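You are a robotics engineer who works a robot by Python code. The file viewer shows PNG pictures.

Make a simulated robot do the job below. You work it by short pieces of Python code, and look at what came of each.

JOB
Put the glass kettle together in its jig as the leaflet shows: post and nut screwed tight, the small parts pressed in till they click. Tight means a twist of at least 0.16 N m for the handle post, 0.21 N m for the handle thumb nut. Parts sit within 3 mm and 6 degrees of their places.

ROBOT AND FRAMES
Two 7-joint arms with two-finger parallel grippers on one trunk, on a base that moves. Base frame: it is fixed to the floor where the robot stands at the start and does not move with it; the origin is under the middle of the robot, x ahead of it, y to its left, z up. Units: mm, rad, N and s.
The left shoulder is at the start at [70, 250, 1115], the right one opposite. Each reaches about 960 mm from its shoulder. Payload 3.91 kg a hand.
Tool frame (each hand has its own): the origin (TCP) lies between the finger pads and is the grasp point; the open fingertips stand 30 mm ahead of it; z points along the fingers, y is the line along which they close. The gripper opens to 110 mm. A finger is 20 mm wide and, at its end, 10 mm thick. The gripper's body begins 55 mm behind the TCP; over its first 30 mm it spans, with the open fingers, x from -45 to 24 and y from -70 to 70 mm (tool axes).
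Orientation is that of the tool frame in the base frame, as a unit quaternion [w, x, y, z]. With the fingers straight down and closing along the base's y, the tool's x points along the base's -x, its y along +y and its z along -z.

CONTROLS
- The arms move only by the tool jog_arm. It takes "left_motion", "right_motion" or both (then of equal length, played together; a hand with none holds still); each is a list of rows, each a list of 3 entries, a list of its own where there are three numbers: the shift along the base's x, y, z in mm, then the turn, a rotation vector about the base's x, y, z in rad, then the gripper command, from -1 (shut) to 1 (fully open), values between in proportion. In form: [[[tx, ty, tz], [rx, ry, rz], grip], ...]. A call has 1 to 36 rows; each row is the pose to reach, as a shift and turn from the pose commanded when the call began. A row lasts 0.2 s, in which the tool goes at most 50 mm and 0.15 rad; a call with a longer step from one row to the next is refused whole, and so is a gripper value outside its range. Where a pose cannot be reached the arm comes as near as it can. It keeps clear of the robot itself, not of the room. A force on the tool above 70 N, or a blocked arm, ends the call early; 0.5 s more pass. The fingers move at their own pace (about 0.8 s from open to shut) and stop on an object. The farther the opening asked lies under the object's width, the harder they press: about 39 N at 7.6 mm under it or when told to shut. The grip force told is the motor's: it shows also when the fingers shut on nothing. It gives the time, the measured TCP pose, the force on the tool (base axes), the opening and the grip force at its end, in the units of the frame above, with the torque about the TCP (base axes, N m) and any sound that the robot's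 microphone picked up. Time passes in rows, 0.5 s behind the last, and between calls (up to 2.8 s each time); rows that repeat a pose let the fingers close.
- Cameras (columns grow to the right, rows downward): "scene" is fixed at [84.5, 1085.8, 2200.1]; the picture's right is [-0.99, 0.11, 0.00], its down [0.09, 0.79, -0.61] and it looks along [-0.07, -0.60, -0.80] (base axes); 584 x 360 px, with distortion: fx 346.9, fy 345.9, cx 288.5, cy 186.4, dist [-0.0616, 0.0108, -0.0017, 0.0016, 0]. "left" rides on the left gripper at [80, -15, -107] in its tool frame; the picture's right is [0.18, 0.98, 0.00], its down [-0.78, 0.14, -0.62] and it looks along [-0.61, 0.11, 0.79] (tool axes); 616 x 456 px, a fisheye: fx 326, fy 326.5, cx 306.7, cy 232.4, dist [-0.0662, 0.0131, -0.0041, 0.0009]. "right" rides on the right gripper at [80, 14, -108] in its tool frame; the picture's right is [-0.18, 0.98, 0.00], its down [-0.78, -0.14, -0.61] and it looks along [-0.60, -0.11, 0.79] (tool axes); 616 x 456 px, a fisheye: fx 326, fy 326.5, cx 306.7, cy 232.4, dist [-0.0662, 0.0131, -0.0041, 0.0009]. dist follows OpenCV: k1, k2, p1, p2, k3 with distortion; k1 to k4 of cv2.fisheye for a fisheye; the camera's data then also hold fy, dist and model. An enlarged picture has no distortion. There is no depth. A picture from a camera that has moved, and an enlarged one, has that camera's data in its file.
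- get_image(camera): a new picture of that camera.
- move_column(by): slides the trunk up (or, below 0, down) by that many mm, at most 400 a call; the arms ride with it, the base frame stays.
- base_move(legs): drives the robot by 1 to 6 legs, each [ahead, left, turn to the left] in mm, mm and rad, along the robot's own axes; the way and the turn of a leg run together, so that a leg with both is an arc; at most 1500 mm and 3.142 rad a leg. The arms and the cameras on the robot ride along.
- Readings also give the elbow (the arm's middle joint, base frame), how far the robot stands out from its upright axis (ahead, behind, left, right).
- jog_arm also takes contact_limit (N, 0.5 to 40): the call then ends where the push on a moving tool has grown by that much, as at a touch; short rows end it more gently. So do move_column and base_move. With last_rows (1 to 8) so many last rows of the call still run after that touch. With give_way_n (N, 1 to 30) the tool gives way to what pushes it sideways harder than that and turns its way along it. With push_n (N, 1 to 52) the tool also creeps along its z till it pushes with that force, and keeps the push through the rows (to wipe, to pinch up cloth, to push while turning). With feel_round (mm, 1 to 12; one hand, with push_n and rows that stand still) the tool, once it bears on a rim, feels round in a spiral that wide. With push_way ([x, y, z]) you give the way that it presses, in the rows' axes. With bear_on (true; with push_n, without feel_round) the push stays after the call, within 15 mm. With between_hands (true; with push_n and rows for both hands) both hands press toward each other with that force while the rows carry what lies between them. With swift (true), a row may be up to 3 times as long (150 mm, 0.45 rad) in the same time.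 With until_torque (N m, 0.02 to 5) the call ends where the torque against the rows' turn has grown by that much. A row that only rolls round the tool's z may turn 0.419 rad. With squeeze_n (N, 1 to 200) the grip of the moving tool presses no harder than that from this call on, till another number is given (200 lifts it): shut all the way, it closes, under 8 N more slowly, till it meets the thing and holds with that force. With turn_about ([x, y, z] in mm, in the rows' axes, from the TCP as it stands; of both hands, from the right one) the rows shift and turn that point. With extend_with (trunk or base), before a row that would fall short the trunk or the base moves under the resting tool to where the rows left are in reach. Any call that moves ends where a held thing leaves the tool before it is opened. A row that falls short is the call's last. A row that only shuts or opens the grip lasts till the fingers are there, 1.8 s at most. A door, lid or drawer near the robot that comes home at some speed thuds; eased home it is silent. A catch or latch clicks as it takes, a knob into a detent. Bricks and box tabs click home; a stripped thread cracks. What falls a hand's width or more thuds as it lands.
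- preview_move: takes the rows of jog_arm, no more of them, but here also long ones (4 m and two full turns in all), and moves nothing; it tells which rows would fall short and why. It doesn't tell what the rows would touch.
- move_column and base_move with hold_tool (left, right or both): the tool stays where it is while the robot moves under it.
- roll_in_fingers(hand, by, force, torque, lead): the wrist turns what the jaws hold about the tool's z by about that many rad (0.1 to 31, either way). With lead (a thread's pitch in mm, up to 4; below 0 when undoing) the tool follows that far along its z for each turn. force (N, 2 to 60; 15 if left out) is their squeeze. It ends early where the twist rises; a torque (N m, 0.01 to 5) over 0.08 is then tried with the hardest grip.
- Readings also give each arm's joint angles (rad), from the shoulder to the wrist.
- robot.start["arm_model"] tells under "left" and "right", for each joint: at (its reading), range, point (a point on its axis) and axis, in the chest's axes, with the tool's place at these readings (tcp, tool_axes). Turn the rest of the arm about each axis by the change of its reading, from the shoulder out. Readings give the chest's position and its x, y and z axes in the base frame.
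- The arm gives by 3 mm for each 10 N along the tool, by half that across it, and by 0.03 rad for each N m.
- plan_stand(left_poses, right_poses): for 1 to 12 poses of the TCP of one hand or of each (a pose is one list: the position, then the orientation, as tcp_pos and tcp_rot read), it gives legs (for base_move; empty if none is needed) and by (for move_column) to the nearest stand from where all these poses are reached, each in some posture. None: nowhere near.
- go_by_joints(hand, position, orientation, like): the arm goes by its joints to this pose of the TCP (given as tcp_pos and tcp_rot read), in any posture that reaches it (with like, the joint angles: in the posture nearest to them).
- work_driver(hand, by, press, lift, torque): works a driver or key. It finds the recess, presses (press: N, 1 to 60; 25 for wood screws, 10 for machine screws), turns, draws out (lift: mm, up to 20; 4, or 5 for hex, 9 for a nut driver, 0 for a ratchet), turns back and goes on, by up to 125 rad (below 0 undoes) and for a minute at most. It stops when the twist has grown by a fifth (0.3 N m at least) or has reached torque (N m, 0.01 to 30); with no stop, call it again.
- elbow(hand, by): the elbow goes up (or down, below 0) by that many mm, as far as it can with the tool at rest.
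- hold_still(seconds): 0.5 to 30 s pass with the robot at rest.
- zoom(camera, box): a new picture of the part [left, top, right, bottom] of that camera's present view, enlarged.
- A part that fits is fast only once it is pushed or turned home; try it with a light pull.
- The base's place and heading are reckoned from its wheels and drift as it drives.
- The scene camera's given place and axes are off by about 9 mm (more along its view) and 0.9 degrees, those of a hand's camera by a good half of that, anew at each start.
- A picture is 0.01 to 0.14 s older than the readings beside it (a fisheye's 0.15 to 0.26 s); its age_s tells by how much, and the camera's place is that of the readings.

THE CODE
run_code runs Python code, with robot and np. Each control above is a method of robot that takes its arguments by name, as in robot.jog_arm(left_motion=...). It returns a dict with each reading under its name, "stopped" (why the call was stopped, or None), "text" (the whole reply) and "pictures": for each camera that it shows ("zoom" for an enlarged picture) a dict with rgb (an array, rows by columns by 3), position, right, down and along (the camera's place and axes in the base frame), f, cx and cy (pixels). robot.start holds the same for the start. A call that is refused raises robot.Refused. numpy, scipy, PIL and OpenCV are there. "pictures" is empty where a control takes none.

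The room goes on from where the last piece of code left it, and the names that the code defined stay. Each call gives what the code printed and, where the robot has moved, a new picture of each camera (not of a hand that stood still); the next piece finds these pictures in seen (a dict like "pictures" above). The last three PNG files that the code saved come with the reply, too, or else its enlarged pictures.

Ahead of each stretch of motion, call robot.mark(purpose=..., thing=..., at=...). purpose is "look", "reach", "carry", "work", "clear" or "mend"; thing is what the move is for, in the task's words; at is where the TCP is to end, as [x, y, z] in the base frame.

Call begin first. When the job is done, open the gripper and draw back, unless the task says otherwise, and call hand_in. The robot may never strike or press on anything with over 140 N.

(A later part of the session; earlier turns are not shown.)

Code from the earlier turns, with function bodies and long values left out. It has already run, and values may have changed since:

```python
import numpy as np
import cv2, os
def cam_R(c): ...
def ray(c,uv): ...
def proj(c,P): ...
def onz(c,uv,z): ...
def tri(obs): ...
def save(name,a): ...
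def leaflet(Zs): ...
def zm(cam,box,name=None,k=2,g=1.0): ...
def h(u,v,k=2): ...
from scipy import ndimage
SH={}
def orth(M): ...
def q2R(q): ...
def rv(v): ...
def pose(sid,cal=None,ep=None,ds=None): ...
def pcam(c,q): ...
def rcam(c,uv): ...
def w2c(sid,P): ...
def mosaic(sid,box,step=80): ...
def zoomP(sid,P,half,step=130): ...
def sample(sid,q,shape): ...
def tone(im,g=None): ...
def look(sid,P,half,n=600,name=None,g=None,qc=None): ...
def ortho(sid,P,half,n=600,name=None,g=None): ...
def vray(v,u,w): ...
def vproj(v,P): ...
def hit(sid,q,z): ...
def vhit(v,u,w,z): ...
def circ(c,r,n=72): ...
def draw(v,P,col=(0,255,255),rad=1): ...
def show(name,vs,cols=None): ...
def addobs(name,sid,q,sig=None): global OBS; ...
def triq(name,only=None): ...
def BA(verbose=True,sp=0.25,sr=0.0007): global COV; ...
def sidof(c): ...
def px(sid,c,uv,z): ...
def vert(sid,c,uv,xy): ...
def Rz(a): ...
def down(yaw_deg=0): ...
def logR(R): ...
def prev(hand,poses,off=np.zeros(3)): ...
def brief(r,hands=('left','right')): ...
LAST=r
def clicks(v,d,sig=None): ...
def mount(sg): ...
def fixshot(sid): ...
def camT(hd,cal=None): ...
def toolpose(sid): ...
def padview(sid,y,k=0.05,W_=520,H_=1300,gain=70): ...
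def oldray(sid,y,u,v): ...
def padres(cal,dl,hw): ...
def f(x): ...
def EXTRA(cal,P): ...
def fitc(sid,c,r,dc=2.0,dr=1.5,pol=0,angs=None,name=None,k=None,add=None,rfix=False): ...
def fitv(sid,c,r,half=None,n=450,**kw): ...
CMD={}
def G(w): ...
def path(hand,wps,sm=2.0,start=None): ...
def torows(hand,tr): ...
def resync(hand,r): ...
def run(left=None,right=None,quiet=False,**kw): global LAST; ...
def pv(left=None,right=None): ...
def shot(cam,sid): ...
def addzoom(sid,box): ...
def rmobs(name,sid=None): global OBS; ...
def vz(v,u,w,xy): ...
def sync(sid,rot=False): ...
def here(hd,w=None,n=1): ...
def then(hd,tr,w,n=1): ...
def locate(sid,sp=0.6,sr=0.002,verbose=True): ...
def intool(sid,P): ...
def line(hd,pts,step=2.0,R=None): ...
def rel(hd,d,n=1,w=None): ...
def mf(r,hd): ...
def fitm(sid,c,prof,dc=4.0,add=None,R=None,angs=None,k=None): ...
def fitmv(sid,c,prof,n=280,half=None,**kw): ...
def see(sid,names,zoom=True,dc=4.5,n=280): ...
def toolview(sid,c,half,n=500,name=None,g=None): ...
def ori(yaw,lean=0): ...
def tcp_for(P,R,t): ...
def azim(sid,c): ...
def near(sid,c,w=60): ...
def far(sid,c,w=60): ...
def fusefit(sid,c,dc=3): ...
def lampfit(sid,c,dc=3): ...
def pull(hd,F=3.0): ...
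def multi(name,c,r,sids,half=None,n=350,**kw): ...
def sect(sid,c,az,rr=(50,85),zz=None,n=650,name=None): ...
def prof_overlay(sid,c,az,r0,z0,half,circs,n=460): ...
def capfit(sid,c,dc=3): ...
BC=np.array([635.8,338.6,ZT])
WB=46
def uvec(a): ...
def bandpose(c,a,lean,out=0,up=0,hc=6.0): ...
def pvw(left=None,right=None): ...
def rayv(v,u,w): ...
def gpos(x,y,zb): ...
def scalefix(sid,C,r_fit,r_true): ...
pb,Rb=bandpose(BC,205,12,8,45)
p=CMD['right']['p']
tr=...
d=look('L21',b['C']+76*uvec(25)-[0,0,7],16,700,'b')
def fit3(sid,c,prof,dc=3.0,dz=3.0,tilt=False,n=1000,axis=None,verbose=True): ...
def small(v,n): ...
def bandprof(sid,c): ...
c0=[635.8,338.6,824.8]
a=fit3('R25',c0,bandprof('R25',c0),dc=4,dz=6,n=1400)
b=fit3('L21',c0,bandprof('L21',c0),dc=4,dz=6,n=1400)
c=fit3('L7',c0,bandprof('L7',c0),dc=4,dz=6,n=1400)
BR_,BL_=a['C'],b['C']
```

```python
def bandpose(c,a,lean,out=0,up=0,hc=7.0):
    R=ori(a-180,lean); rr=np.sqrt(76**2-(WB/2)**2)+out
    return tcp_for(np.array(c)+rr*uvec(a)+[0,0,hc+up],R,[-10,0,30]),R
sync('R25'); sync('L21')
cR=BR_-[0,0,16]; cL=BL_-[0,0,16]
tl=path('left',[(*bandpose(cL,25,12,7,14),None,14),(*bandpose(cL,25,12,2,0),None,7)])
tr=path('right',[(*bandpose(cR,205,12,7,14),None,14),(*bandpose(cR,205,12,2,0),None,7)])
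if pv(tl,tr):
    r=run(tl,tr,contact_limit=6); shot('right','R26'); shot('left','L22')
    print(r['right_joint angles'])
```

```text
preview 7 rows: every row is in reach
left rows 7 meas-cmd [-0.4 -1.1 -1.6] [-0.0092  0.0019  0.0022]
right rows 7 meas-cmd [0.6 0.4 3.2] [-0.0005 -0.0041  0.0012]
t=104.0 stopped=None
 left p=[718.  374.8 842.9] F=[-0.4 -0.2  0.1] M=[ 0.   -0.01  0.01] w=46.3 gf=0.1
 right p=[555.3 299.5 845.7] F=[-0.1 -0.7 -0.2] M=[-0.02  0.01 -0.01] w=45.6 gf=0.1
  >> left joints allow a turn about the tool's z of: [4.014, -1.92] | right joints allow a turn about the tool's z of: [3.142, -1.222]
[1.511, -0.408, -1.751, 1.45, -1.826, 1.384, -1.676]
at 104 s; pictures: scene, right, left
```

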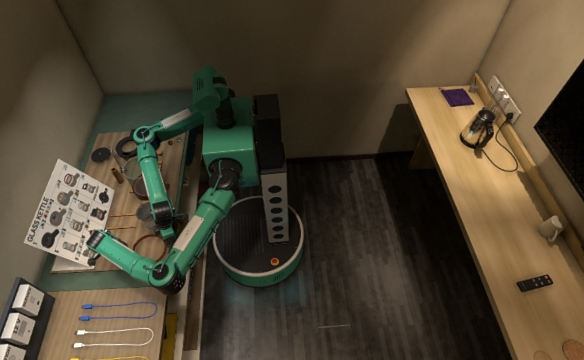

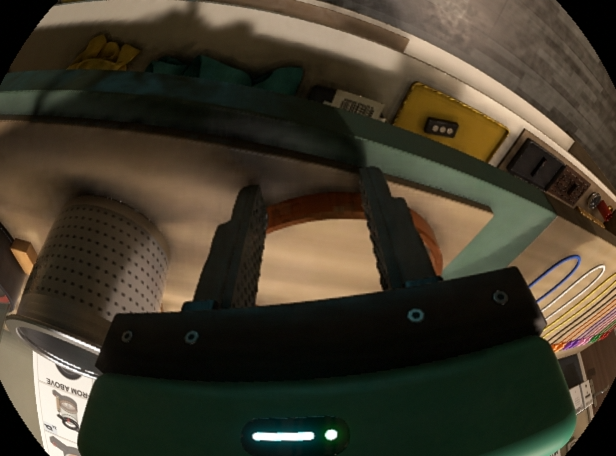

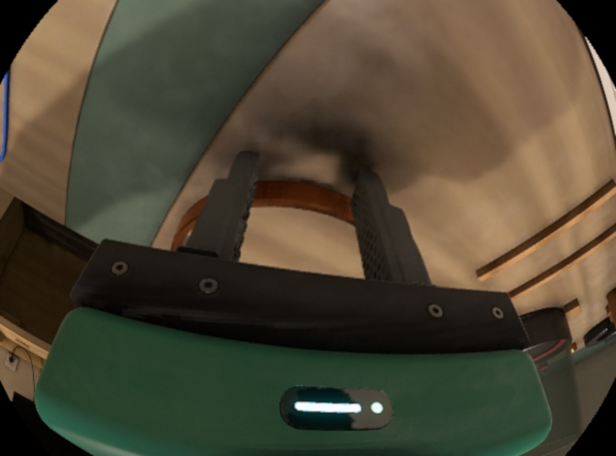

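```python
mosaic('R26',[240,165,460,300],75); mosaic('L22',[160,145,390,260],78)
def tips(sid,C,w=WB):
    p,R=toolpose(sid); out=[]
    for s in(-1,1):
        P=p+R@np.array([-10,s*w/2,30.3]); out.append((round(float(np.linalg.norm((P-C)[:2])-76),2),round(float(P[2]-C[2]+16),2)))
    return out
def bandprof2(sid,c): return [(74.8,0,0,near(sid,c,110)),(71.7,0,0,near(sid,c,110)),(76,-1.2,0,near(sid,c,70)),(76,-14.8,0,near(sid,c,60))]
a=fit3('R26',BR_,bandprof2('R26',BR_),dc=3.5,dz=7,n=1400); b=fit3('L22',BL_,bandprof2('L22',BL_),dc=3.5,dz=7,n=1400)
print('gap,height R',tips('R26',a['C']),'L',tips('L22',b['C']))
print(SH['R26']['pt'],SH['L22']['pt'])
save('a.png',a['im'][150:850]); save('b.png',b['im'][150:850])
```

```text
R26 C [636.05 336.85 823.13] d [-0.58 -0.5  -1.06] axis  score 0.212
L22 C [634.93 336.72 822.05] d [-1.48 -0.97 -4.18] axis  score 0.199
gap,height R [(0.53, 10.15), (1.14, 10.07)] L [(2.44, 9.73), (2.89, 10.04)]
[554.62619837 299.8827258  844.77341894] [718.03958408 374.88352046 843.40698083]
at 104 s; pictures: a.png, b.png
```

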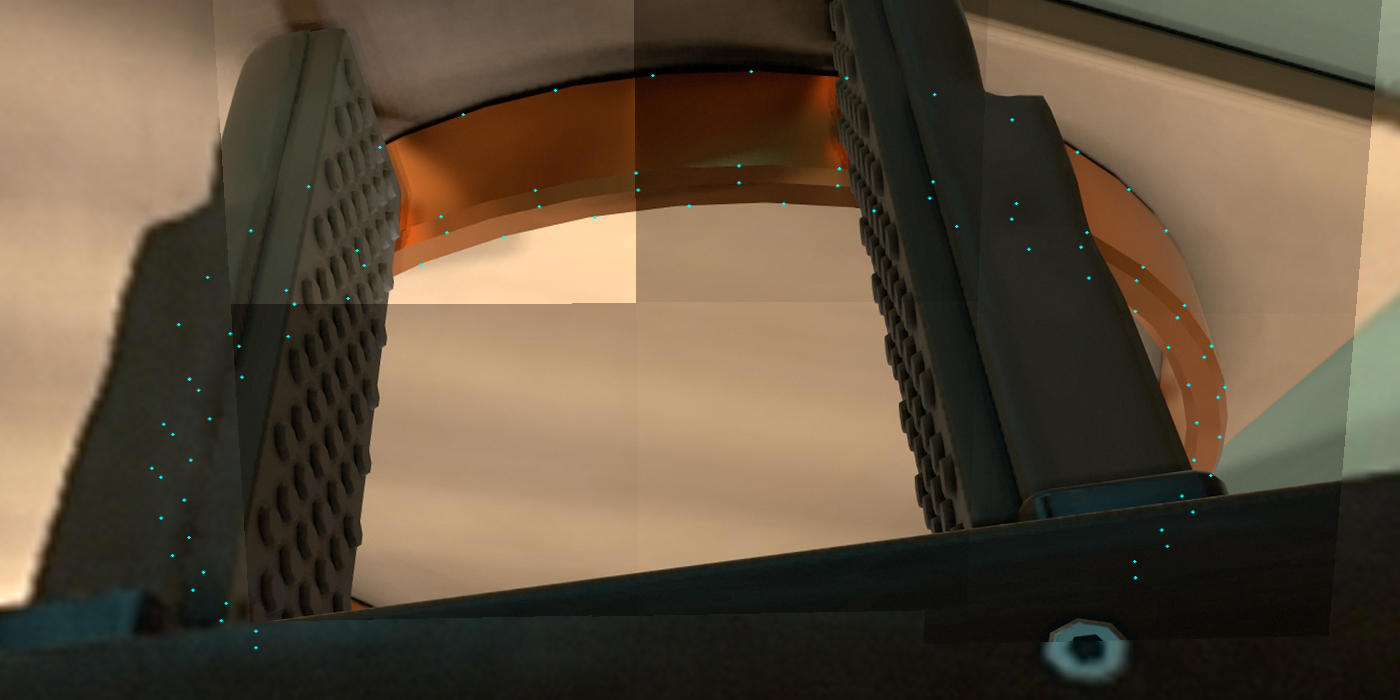

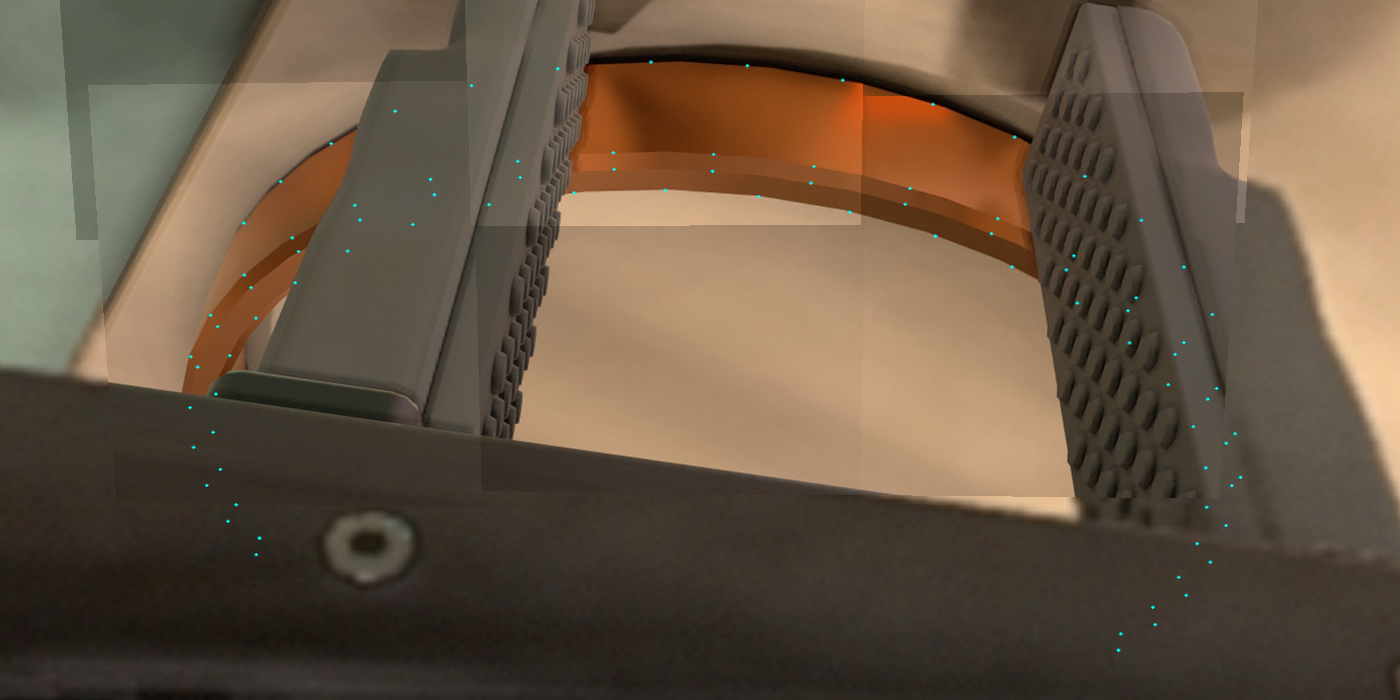

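```python
sync('R26'); sync('L22')
tl=line('left',[CMD['left']['p']+[0,0,-2.5]-1.8*uvec(25)],1.6); tr=line('right',[CMD['right']['p']+[0,0,-2.5]],1.3)
r=run(tl,tr,quiet=True)
robot.mark(purpose='work',thing='copper band: squeeze it between both hands',at=CMD['right']['p'].round(0).tolist())
r=run(here('left',None,8),here('right',None,8),push_n=15,between_hands=True)
print(mf(r,'left'),mf(r,'right'))
shot('right','R27'); shot('left','L23')
mosaic('R27',[240,165,460,300],75); mosaic('L23',[160,145,390,260],78)
a=fit3('R27',a['C'],bandprof2('R27',BR_),dc=3.5,dz=5,n=1400); b=fit3('L23',b['C'],bandprof2('L23',BL_),dc=3.5,dz=5,n=1400)
print('gap,height R',tips('R27',a['C']),'L',tips('L23',b['C']))
show('a',[small(a,700),small(b,700)])
```

```text
left rows 8 meas-cmd [-2.7  1.4  2.8] [ 0.0009 -0.0142  0.0059]
right rows 8 meas-cmd [ 1.6  0.9 -0.8] [-0.0129  0.0097 -0.0076]
t=106.5 stopped=None
 left p=[713.7 375.5 843.7] F=[12.5  7.3 -0.7] M=[ 0.22 -0.37  0.01] w=46.7 gf=1.1
 right p=[556.2 300.8 841.5] F=[-12.   -8.6   1.4] M=[-0.27  0.33 -0.39] w=46.1 gf=1.2
  >> left joints allow a turn about the tool's z of: [4.014, -1.92] | right joints allow a turn about the tool's z of: [2.793, -1.222]
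[10.63, 7.06, -0.65] [-10.29, -6.96, 0.98]
R27 C [636.52 335.84 823.67] d [ 0.47 -1.02  0.54] axis  score 0.198
L23 C [636.1  336.09 826.28] d [ 1.17 -0.63  4.23] axis  score 0.188
gap,height R [(-0.36, 5.71), (0.56, 5.4)] L [(-0.35, 5.28), (-1.71, 5.53)]
at 107 s; pictures: scene, right, left, a.png
```

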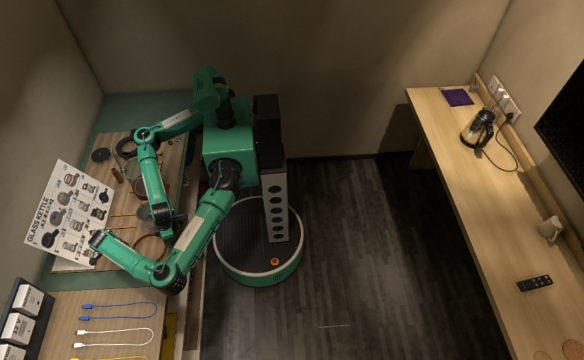

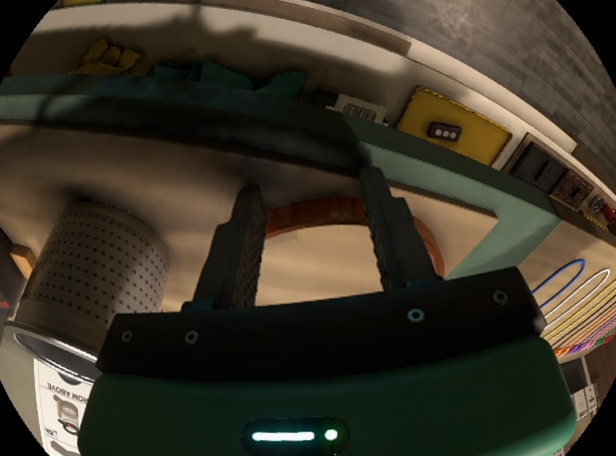

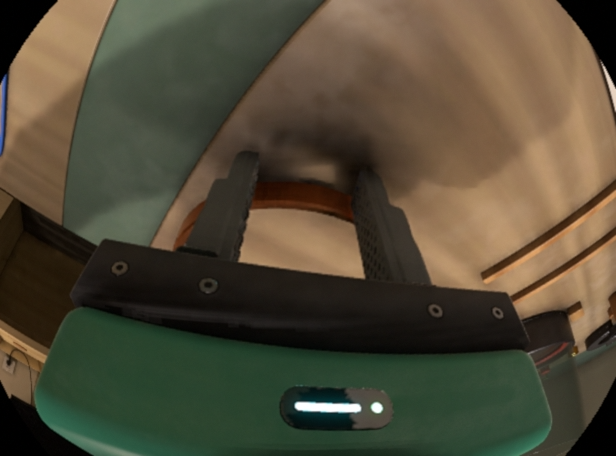

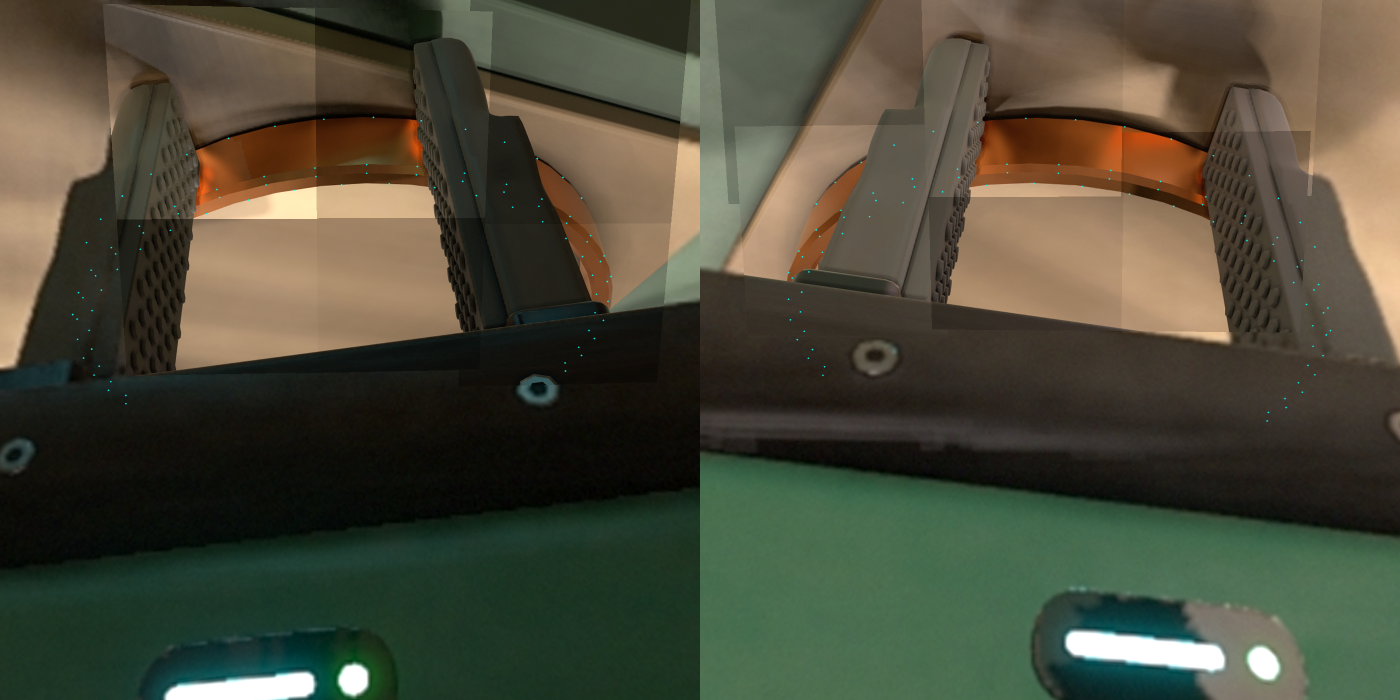

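```python
robot.mark(purpose='carry',thing='copper band over the glass and down to the base',at=[630,-80,885])
def rigid(hd,shift,ang=0,about=None,dlean=0,yaw=0,s=1.0):
    "pose after a shift, a turn about the band's middle, and more lean about the fingertip edge"
    c=CMD[hd]; p,R=c['p'],c['R']; tip=p+R@np.array([-10,0,30.])
    ax=R[:,1].copy(); ax[2]=0; ax/=np.linalg.norm(ax)
    R1=Rz(yaw*s)@rv(-ax*np.radians(dlean)*s)@R; p1=tip-R1@np.array([-10,0,30.])
    if about is not None: p1=about+Rz(np.radians(ang)*s)@(p1-about); R1=Rz(np.radians(ang)*s)@R1
    return p1+np.array(shift)*s,R1,c['g']
def ease(n): u=np.arange(1,n+1)/n; return u*u*(3-2*u)
tl=[rigid('left',[0,0,0])]*2+[rigid('left',[0,0,14],s=s) for s in ease(5)]; tl+=[tl[-1]]*3
tr=[rigid('right',[0,0,0],yaw=-0.011),rigid('right',[0,0,0],yaw=-0.022)]+[(rigid('right',[0,0,0],yaw=-0.022)[0]+[0,0,14*s],)+rigid('right',[0,0,0],yaw=-0.022)[1:] for s in ease(5)]; tr+=[tr[-1]]*3
r=run(tl,tr,push_n=16,between_hands=True)
print(mf(r,'left'),mf(r,'right'))
shot('right','R28'); shot('left','L24')
mosaic('R28',[240,165,460,300],110); mosaic('L24',[160,145,390,260],115)
a=fit3('R28',a['C']+[0,0,14],bandprof2('R28',BR_),dc=3.5,dz=5,n=1400); b=fit3('L24',b['C']+[0,0,14],bandprof2('L24',BL_),dc=3.5,dz=5,n=1400)
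print('gap,height R',tips('R28',a['C']),'L',tips('L24',b['C']))
show('a',[small(a,700),small(b,700)])
```

```text
left rows 10 meas-cmd [-0.2 -1.  -0.9] [-0.0002 -0.     -0.0019]
right rows 10 meas-cmd [ 0.5 -0.7 -0.1] [ 0.0036  0.0033 -0.0004]
t=108.8 stopped=None
 left p=[713.5 374.5 856.8] F=[11.9  7.6 -0.5] M=[ 0.23 -0.35 -0.01] w=46.7 gf=1.0
 right p=[556.6 300.4 855.4] F=[-12.2  -8.8   0.1] M=[-0.23  0.36 -0.36] w=46.1 gf=1.1
  >> left joints allow a turn about the tool's z of: [4.014, -1.92] | right joints allow a turn about the tool's z of: [2.618, -1.222]
[13.5, 8.91, -0.31] [-13.42, -9.02, -0.72]
R28 C [636.45 335.86 836.39] d [-0.07  0.02 -1.28] axis  score 0.201
L24 C [635.5  335.68 839.69] d [-0.6  -0.4  -0.59] axis  score 0.187
gap,height R [(0.26, 6.41), (0.26, 6.25)] L [(-0.29, 5.44), (-1.55, 5.59)]
at 109 s; pictures: scene, right, left, a.png
```

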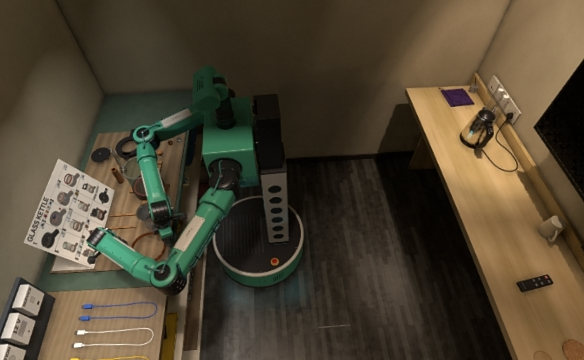

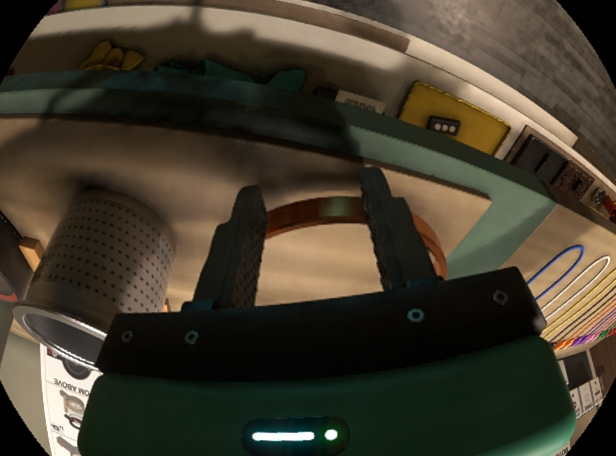

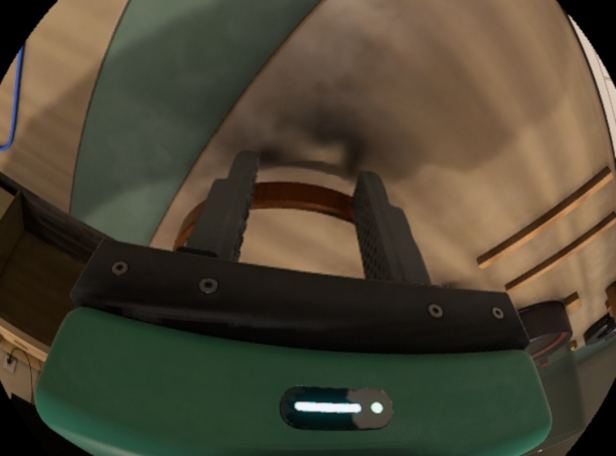

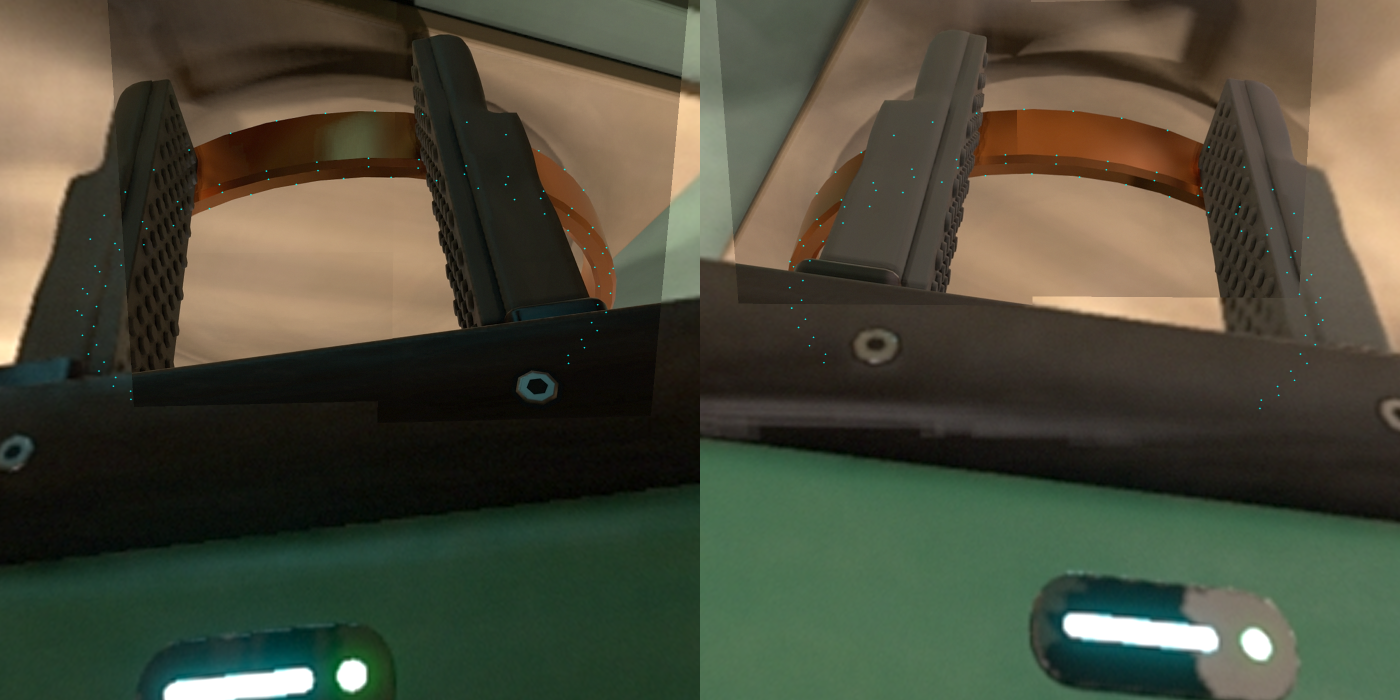

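```python
E=ease(7)
tl=[rigid('left',[0,0,10],dlean=13,s=s) for s in E]; tr=[rigid('right',[0,0,10],dlean=13,yaw=-0.012,s=s) for s in E]
print(np.degrees(np.arccos(-tl[-1][1][2,2])),np.degrees(np.arccos(-tr[-1][1][2,2])),tl[-1][1][:,2],tr[-1][1][:,2])
tl+=[tl[-1]]*2; tr+=[tr[-1]]*2
ok=pv(tl,tr)
```

```text
24.24666983552193 24.09438082950151 [-0.36922436 -0.17977713 -0.91178591] [ 0.37806716  0.15403209 -0.91287422]
preview 9 rows: every row is in reach
at 109 s; pictures: scene
```

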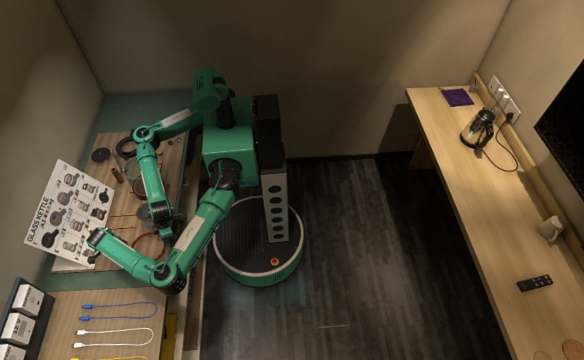

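```python
r=run(tl,tr,push_n=16,between_hands=True)
print(mf(r,'left'),mf(r,'right'),r['right_joint angles'])
shot('right','R29'); shot('left','L25')
mosaic('R29',[240,165,460,300],110); mosaic('L25',[160,145,390,260],115)
a=fit3('R29',a['C']+[0,0,10],bandprof2('R29',BR_),dc=3.5,dz=5,n=1400); b=fit3('L25',b['C']+[0,0,10],bandprof2('L25',BL_),dc=3.5,dz=5,n=1400)
print('gap,height R',tips('R29',a['C']),'L',tips('L25',b['C']))
show('a',[small(a,700),small(b,700)])
```

```text
left rows 9 meas-cmd [-1.5 -0.7 -0.9] [-0.0009 -0.0048  0.0056]
right rows 9 meas-cmd [ 1.   0.4 -1.2] [-0.0013  0.0077  0.0053]
t=111.0 stopped=None
 left p=[717.2 376.3 861.7] F=[13.8  8.2 -1.1] M=[ 0.17 -0.34  0.11] w=47.5 gf=3.1
 right p=[552.2 298.7 860. ] F=[-14.6  -8.3  -1.2] M=[-0.19  0.31 -0.32] w=46.1 gf=1.0
  >> left joints allow a turn about the tool's z of: [4.014, -2.094] | right joints allow a turn about the tool's z of: [2.269, -1.396]
[15.37, 8.48, -0.64] [-15.2, -8.79, -0.67] [1.581, -0.414, -1.787, 1.569, -1.988, 1.374, -1.471]
R29 C [638.44 336.06 843.96] d [ 1.98  0.2  -2.43] axis  score 0.224
L25 C [633.55 335.   847.71] d [-1.95 -0.68 -1.98] axis  score 0.173
gap,height R [(1.43, 8.39), (1.21, 8.36)] L [(0.66, 6.9), (0.17, 7.26)]
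at 111 s; pictures: scene, right, left, a.png
```

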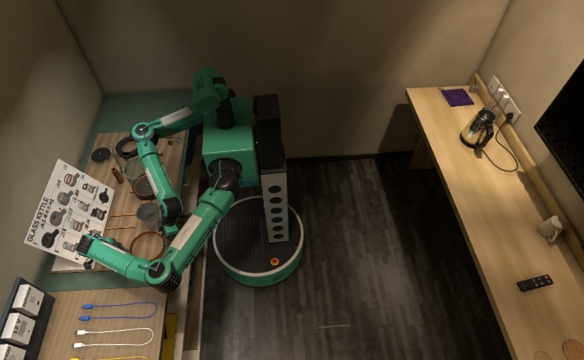

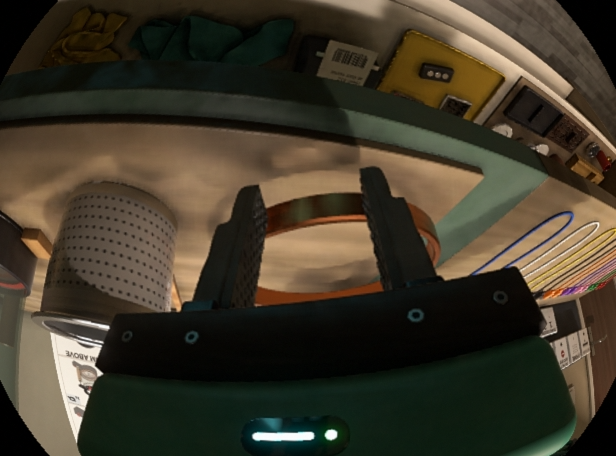

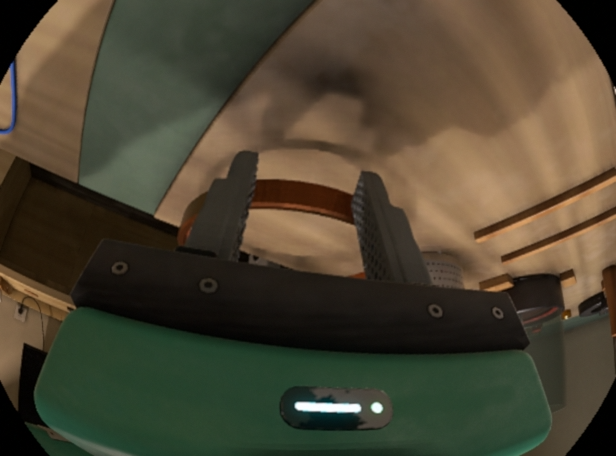

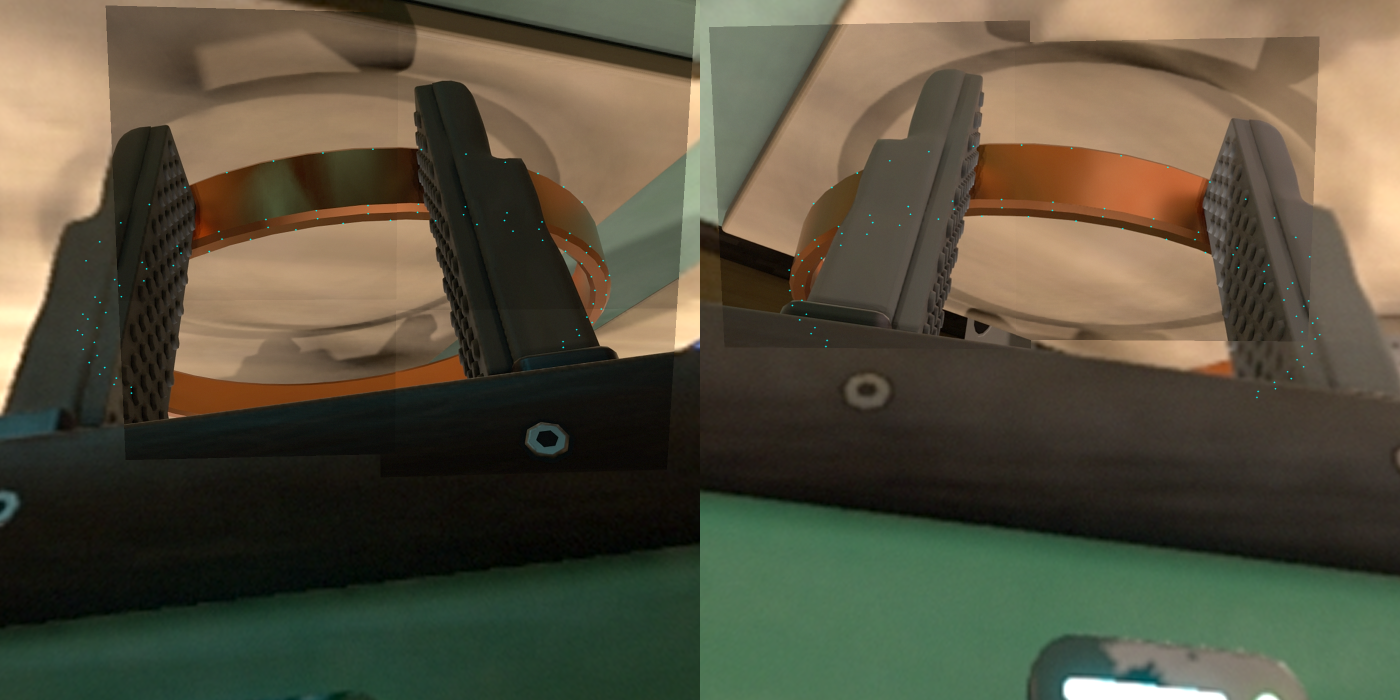

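```python
def column(by,**kw):
    global LAST
    z0=np.mean([LAST['left_tcp_pos'][2],LAST['right_tcp_pos'][2]])
    r=robot.move_column(by=by,**kw); LAST=r; brief(r)
    for hd in('left','right'):
        if r['stopped']: resync(hd,r)
        elif kw.get('hold_tool') not in(hd,'both'): CMD[hd]['p']=CMD[hd]['p']+[0,0,by]
    print(r['trunk travel left (down, up)']); return r
r=column(173)
def mid():
    t=[CMD[hd]['p']+CMD[hd]['R']@np.array([-10,0,30.]) for hd in('left','right')]; return (t[0]+t[1])/2,t
M_,t_=mid(); print(M_,t_,np.linalg.norm(t_[0]-t_[1]))
sh=np.array([675.8,-9.4,M_[2]])-M_; E=ease(24)
tl=[rigid('left',sh,30,M_,s=s) for s in E]; tr=[rigid('right',sh,30,M_,s=s) for s in E]
tl+=[tl[-1]]*2; tr+=[tr[-1]]*2
ok=pv(tl,tr)
```

```text
t=113.7 stopped=None
 left p=[ 718.8  376.2 1035.3] F=[13.9  8.2 -0.5] M=[ 0.15 -0.36  0.06] w=47.5 gf=2.8
 right p=[ 551.5  298.4 1033.3] F=[-14.1  -8.1  -0.5] M=[-0.19  0.37 -0.31] w=46.1 gf=2.0
[-723.0, 217.0]
[ 634.89056334  336.90423571 1010.45139502] [array([ 698.03541651,  366.90151428, 1011.36789324]), array([ 571.74571017,  306.90695714, 1009.5348968 ])] 139.82773933780877
preview 26 rows: every row is in reach
at 114 s; pictures: scene, right, left
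```

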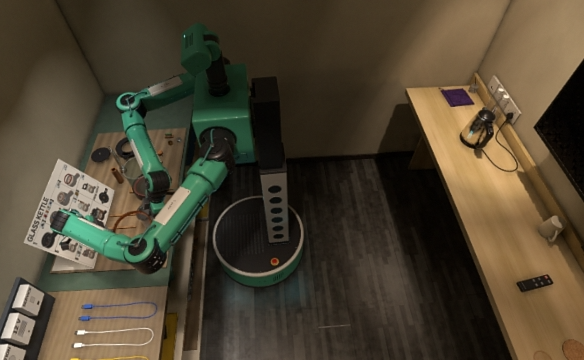

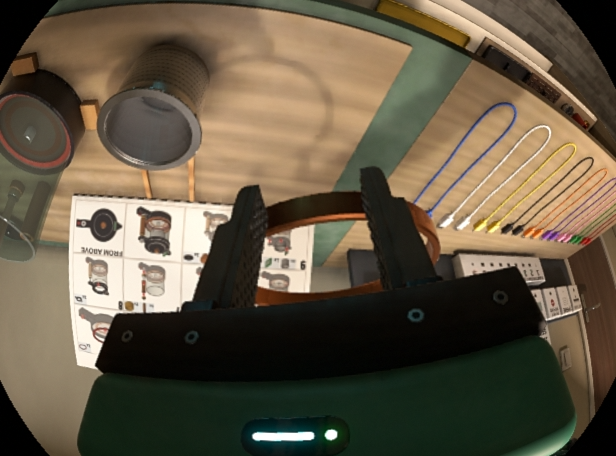

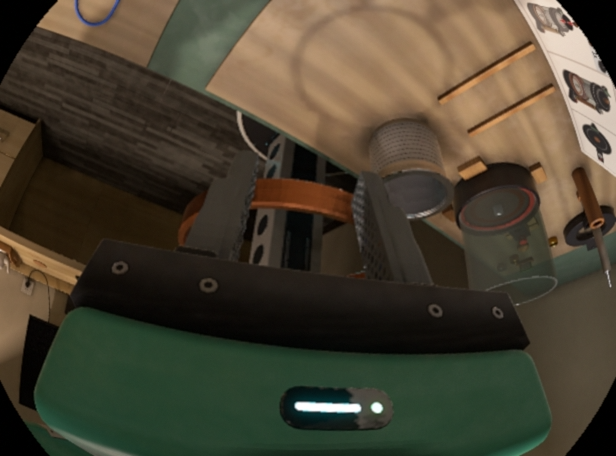

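```python
r=run(tl,tr,push_n=16,between_hands=True)
print(mf(r,'left'),mf(r,'right'),r['right_joint angles'],r['left_joint angles'])
shot('right','R30'); shot('left','L26'); shot('scene','S6')
```

```text
left rows 26 meas-cmd [-39.5 -53.6  -0.2] [-0.0139  0.0164 -0.0099]
right rows 26 meas-cmd [41.3 49.9  2.3] [ 0.0234 -0.0187  0.0016]
t=119.4 stopped=None
 left p=[ 687.9   12.3 1034.5] F=[ 0.7  0.  -0.3] M=[0.   0.05 0.  ] w=46.1 gf=0.0
 right p=[ 664.6  -33.9 1035.3] F=[ 0.4 -0.3  0.3] M=[0.02 0.01 0.  ] w=45.7 gf=0.1
  >> left joints allow a turn about the tool's z of: [5.061, -0.873] | right joints allow a turn about the tool's z of: [6.109, -1.222]
[-0.23, -0.51, 0.13] [0.14, 0.36, 0.28] [1.716, 0.559, -1.96, 2.143, -1.976, 0.909, -2.334] [1.431, 0.506, -1.593, 1.765, -1.347, 1.244, 2.154]
at 119 s; pictures: scene, right, left
```

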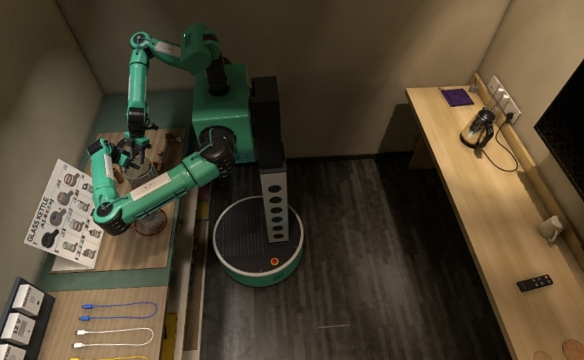

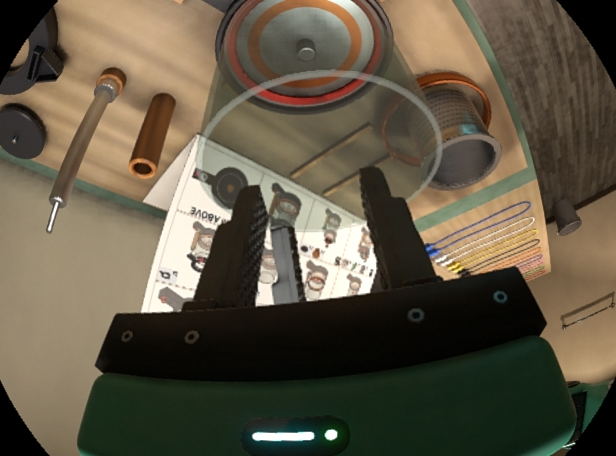

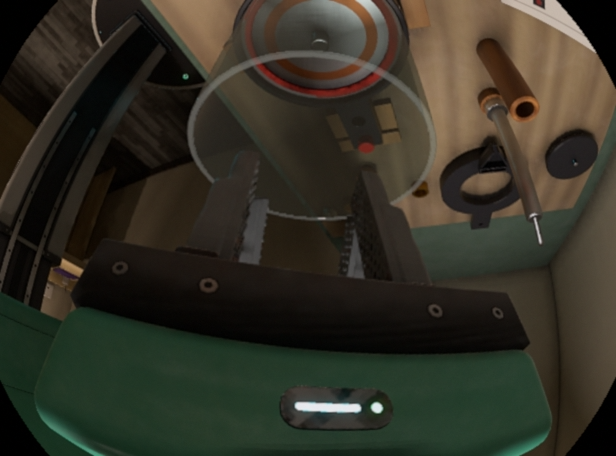

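```python
print(r['text'])
mosaic('R30',[370,55,520,200],75); mosaic('S6',[115,180,190,250],75)
a=ortho('R30',[650,200,824.8],130,700,'a'); b=ortho('S6',[650,200,824.8],130,700,'b'); c=ortho('R30',[635.5,185,895],80,700,'c'); draw(c,circ([635.5,185,895],50.3))
d=look('R30',[640,200,840],120,700)
show('a',[a,b,c,d],2)
```

```text
t: 119.4
left_tcp_pos: [687.9, 12.3, 1034.5]
left_tcp_rot: [0.102, 0.866, 0.451, -0.193]
left_contact_force: [0.7, 0.0, -0.3]
left_mean force: [-0.23, -0.51, 0.13]
left_moment: [0.0, 0.05, 0.0]
left_grip_width: 46.1
left_grip_force: 0.0
left_joint angles: [1.431, 0.506, -1.593, 1.765, -1.347, 1.244, 2.154]
left_elbow: [601.4, 427.4, 1234.6]
right_tcp_pos: [664.6, -33.9, 1035.3]
right_tcp_rot: [0.197, -0.435, 0.873, 0.097]
right_contact_force: [0.4, -0.3, 0.3]
right_mean force: [0.14, 0.36, 0.28]
right_moment: [0.02, 0.01, 0.0]
right_grip_width: 45.7
right_grip_force: 0.1
right_joint angles: [1.716, 0.559, -1.96, 2.143, -1.976, 0.909, -2.334]
right_elbow: [590.7, -451.4, 1325.4]
left joints allow a turn about the tool's z of: [5.061, -0.873]
right joints allow a turn about the tool's z of: [6.109, -1.222]
trunk travel left (down, up): [-723.0, 217.0]
robot x, y, heading: [172.4, 0.0, -0.004]
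stands out: [620.0, 290.0, 493.0, 525.0]
chest position: [179.8, -0.4, 1286.7]
chest axes: [[1.0, -0.0011, -0.0042], [0.0011, 1.0, 0.0002], [0.0042, -0.0002, 1.0]]
at 119 s; pictures: a.png
```

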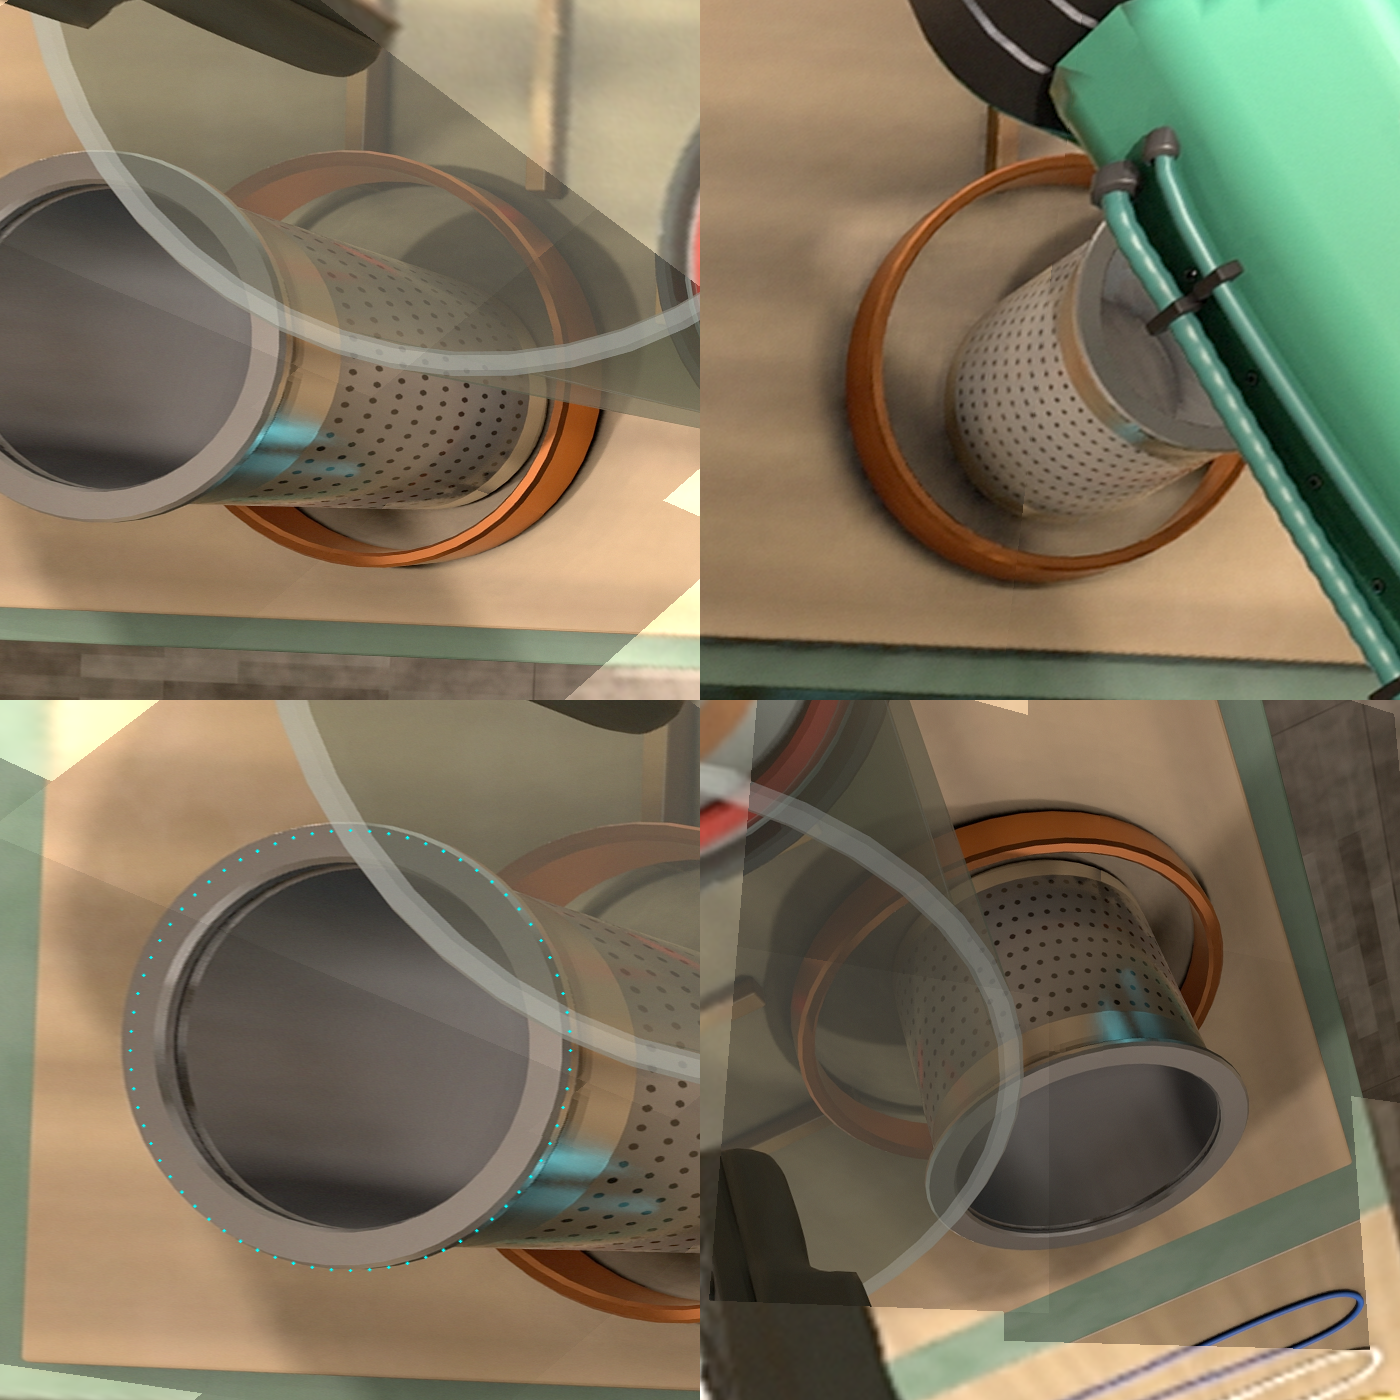

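```python
c0=[646,194,828.5]; ax0=np.array([-0.052,-0.009,1.]); ax0/=np.linalg.norm(ax0)
pr=lambda s:[(74.8,0,0),(71.7,0,0),(76,-1.2,0,near(s,c0,70)),(76,-14.8,0,near(s,c0,60)),(70.5,-1.2,0,far(s,c0,70)),(70.5,-14.8,0,far(s,c0,60))]
a=fit3('R30',c0,pr('R30'),dc=6,dz=6,n=1000,tilt=True,axis=ax0); b=fit3('S6',c0,pr('S6'),dc=6,dz=0,n=1000,tilt=True,axis=ax0)
show('a',[small(a,700),small(b,700)])
T,Rc=camT('right'); bs=SH['R30']['base']
for nm,uv,ax,val in(('rail',(113,313),2,-55),('rail',(517,267),2,-55),('rail back',(96,366),0,20),('rail back',(546,322),0,20),('housing',(78,440),0,24),('housing',(577,400),0,24)):
    d=Rc@rcam(bs,uv)[0]; print(nm,(T+d*(val-T[ax])/d[ax]).round(1))
gt=fit3('R30',[676,-9,985],[(69.15,0,0),(65.5,0,0)],dc=4,dz=5,n=1000); gl=fit3('L26',[676,-9,985],[(69.15,0,0),(65.5,0,0)],dc=4,dz=5,n=1000)
```

```text
R30 C [645.01 192.41 828.4 ] d [-0.99 -1.59 -0.1 ] axis [-0.0545 -0.0077  0.9985] score 0.250
S6 C [644.27 193.19 828.32] d [-1.73 -0.81 -0.18] axis [-0.0458 -0.0138  0.9989] score 0.160
rail [ 22.6 -56.2 -55. ]
rail [ 21.8  55.8 -55. ]
rail back [ 20.  -57.5 -72.6]
rail back [ 20.   57.2 -72.1]
housing [ 24.  -51.  -96.9]
housing [ 24.   54.  -94.4]
R30 C [675.92  -8.99 984.81] d [-0.08  0.01 -0.19] axis  score 0.247
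L26 C [676.28  -7.7  984.82] d [ 0.28  1.3  -0.18] axis  score 0.259
at 119 s; pictures: a.png
```

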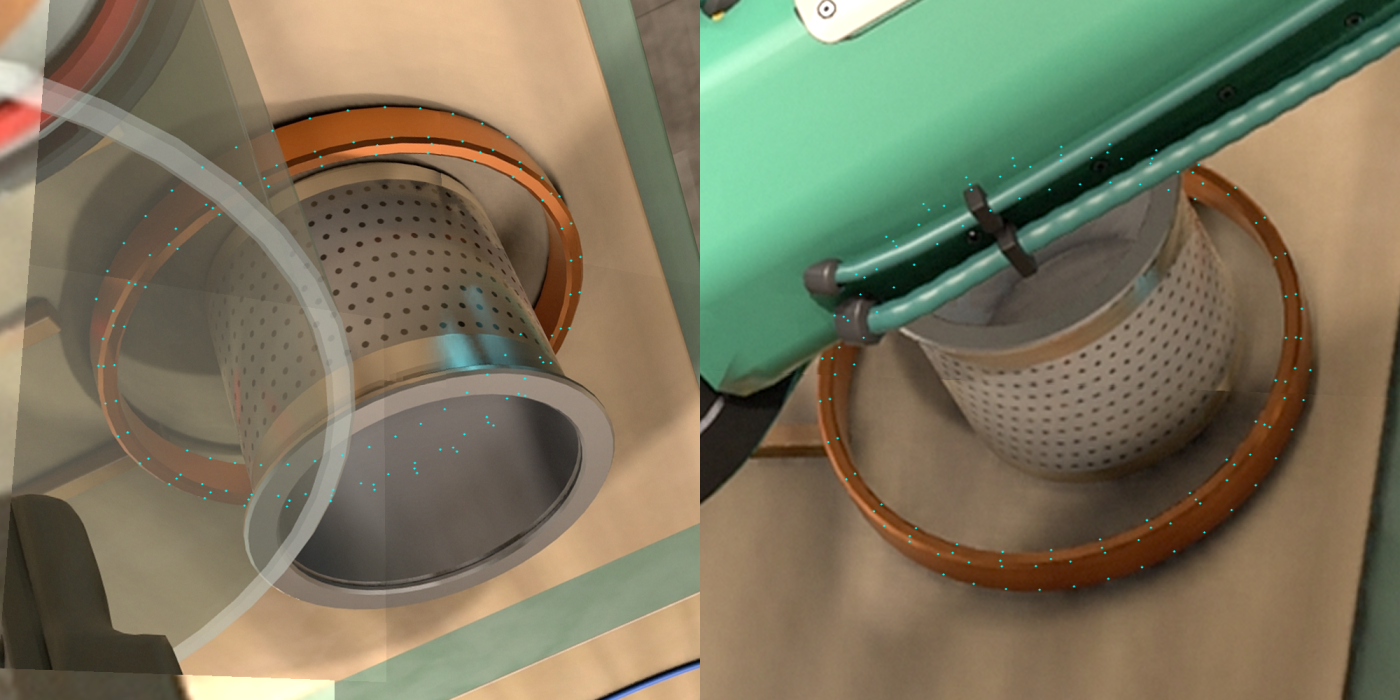

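```python
sync('R30',True); sync('L26',True)
BT=np.array([645.0,192.7,828.4]); BAX=np.array([-0.052,-0.010,1.]); BAX/=np.linalg.norm(BAX)
def tiltR(ax): 
    c=np.cross([0,0,1.],ax); return rv(c/max(np.linalg.norm(c),1e-9)*np.arcsin(np.linalg.norm(c)))
RBp=tiltR(BAX)@ori(140); gBp=BT+tiltR(BAX)@(72.9*uvec(50)+[0,0,23])
def hori(a,pitch=0):
    z=-uvec(a)*np.cos(np.radians(pitch))-np.array([0,0,np.sin(np.radians(pitch))]); x=uvec(a-90); return np.stack([x,np.cross(z,x),z],1)
AH=225; RH=hori(AH); print(RH.round(2))
KG=np.array([676.0,-8.8,0])
pH=KG+(71.3+30+45)*uvec(AH)+[0,0,990]
cl=CMD['left']; cr=CMD['right']
tl=path('left',[(cl['p']+55*uvec(55)+[0,0,5],None,None,25),(gBp+[4,-6,130],RBp,22,36),(gBp+[0,0,84],None,None,16)])
tr=path('right',[(cr['p']+95*uvec(232)+[0,0,5],None,None,28),(pH+[-8,-8,10],RH,34,30),(pH,None,None,10)])
ok=pv(tl,tr)
for p,R,g in tr[::2]: 
    tip=p+30*R[:,2]; print(p.round(0),'tip r %.0f z %.0f'%(np.linalg.norm((tip-KG)[:2]),tip[2]),'cam',(p+R@[80,14,-107]).round(0))
pvw(None,[(p,R) for p,R,g in tr[::3]]+[(pH,RH),(pH-45*uvec(AH),RH)])
```

```text
[[-0.71  0.    0.71]
 [ 0.71  0.    0.71]
 [ 0.    1.   -0.  ]]
preview 22 rows: every row is in reach
[ 660.  -39. 1034.] tip r 22 z 1007 cam [ 577. -125. 1097.]
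[ 631.  -76. 1037.] tip r 68 z 1010 cam [ 549. -161. 1100.]
[ 605. -107. 1038.] tip r 108 z 1011 cam [ 521. -194. 1097.]
[ 598. -111. 1033.] tip r 111 z 1008 cam [ 506. -197. 1080.]
[ 593. -112. 1027.] tip r 112 z 1006 cam [ 492. -194. 1062.]
[ 587. -114. 1022.] tip r 114 z 1005 cam [ 478. -188. 1047.]
[ 582. -115. 1017.] tip r 116 z 1004 cam [ 465. -179. 1034.]
[ 576. -117. 1012.] tip r 119 z 1003 cam [ 453. -168. 1024.]
[ 571. -118. 1006.] tip r 122 z 1002 cam [ 442. -155. 1017.]
[ 566. -119. 1001.] tip r 126 z 1000 cam [ 435. -142. 1014.]
[ 571. -113.  991.] tip r 118 z 991 cam [ 439. -133. 1005.]
every row is in reach
at 119 s; pictures: scene
```

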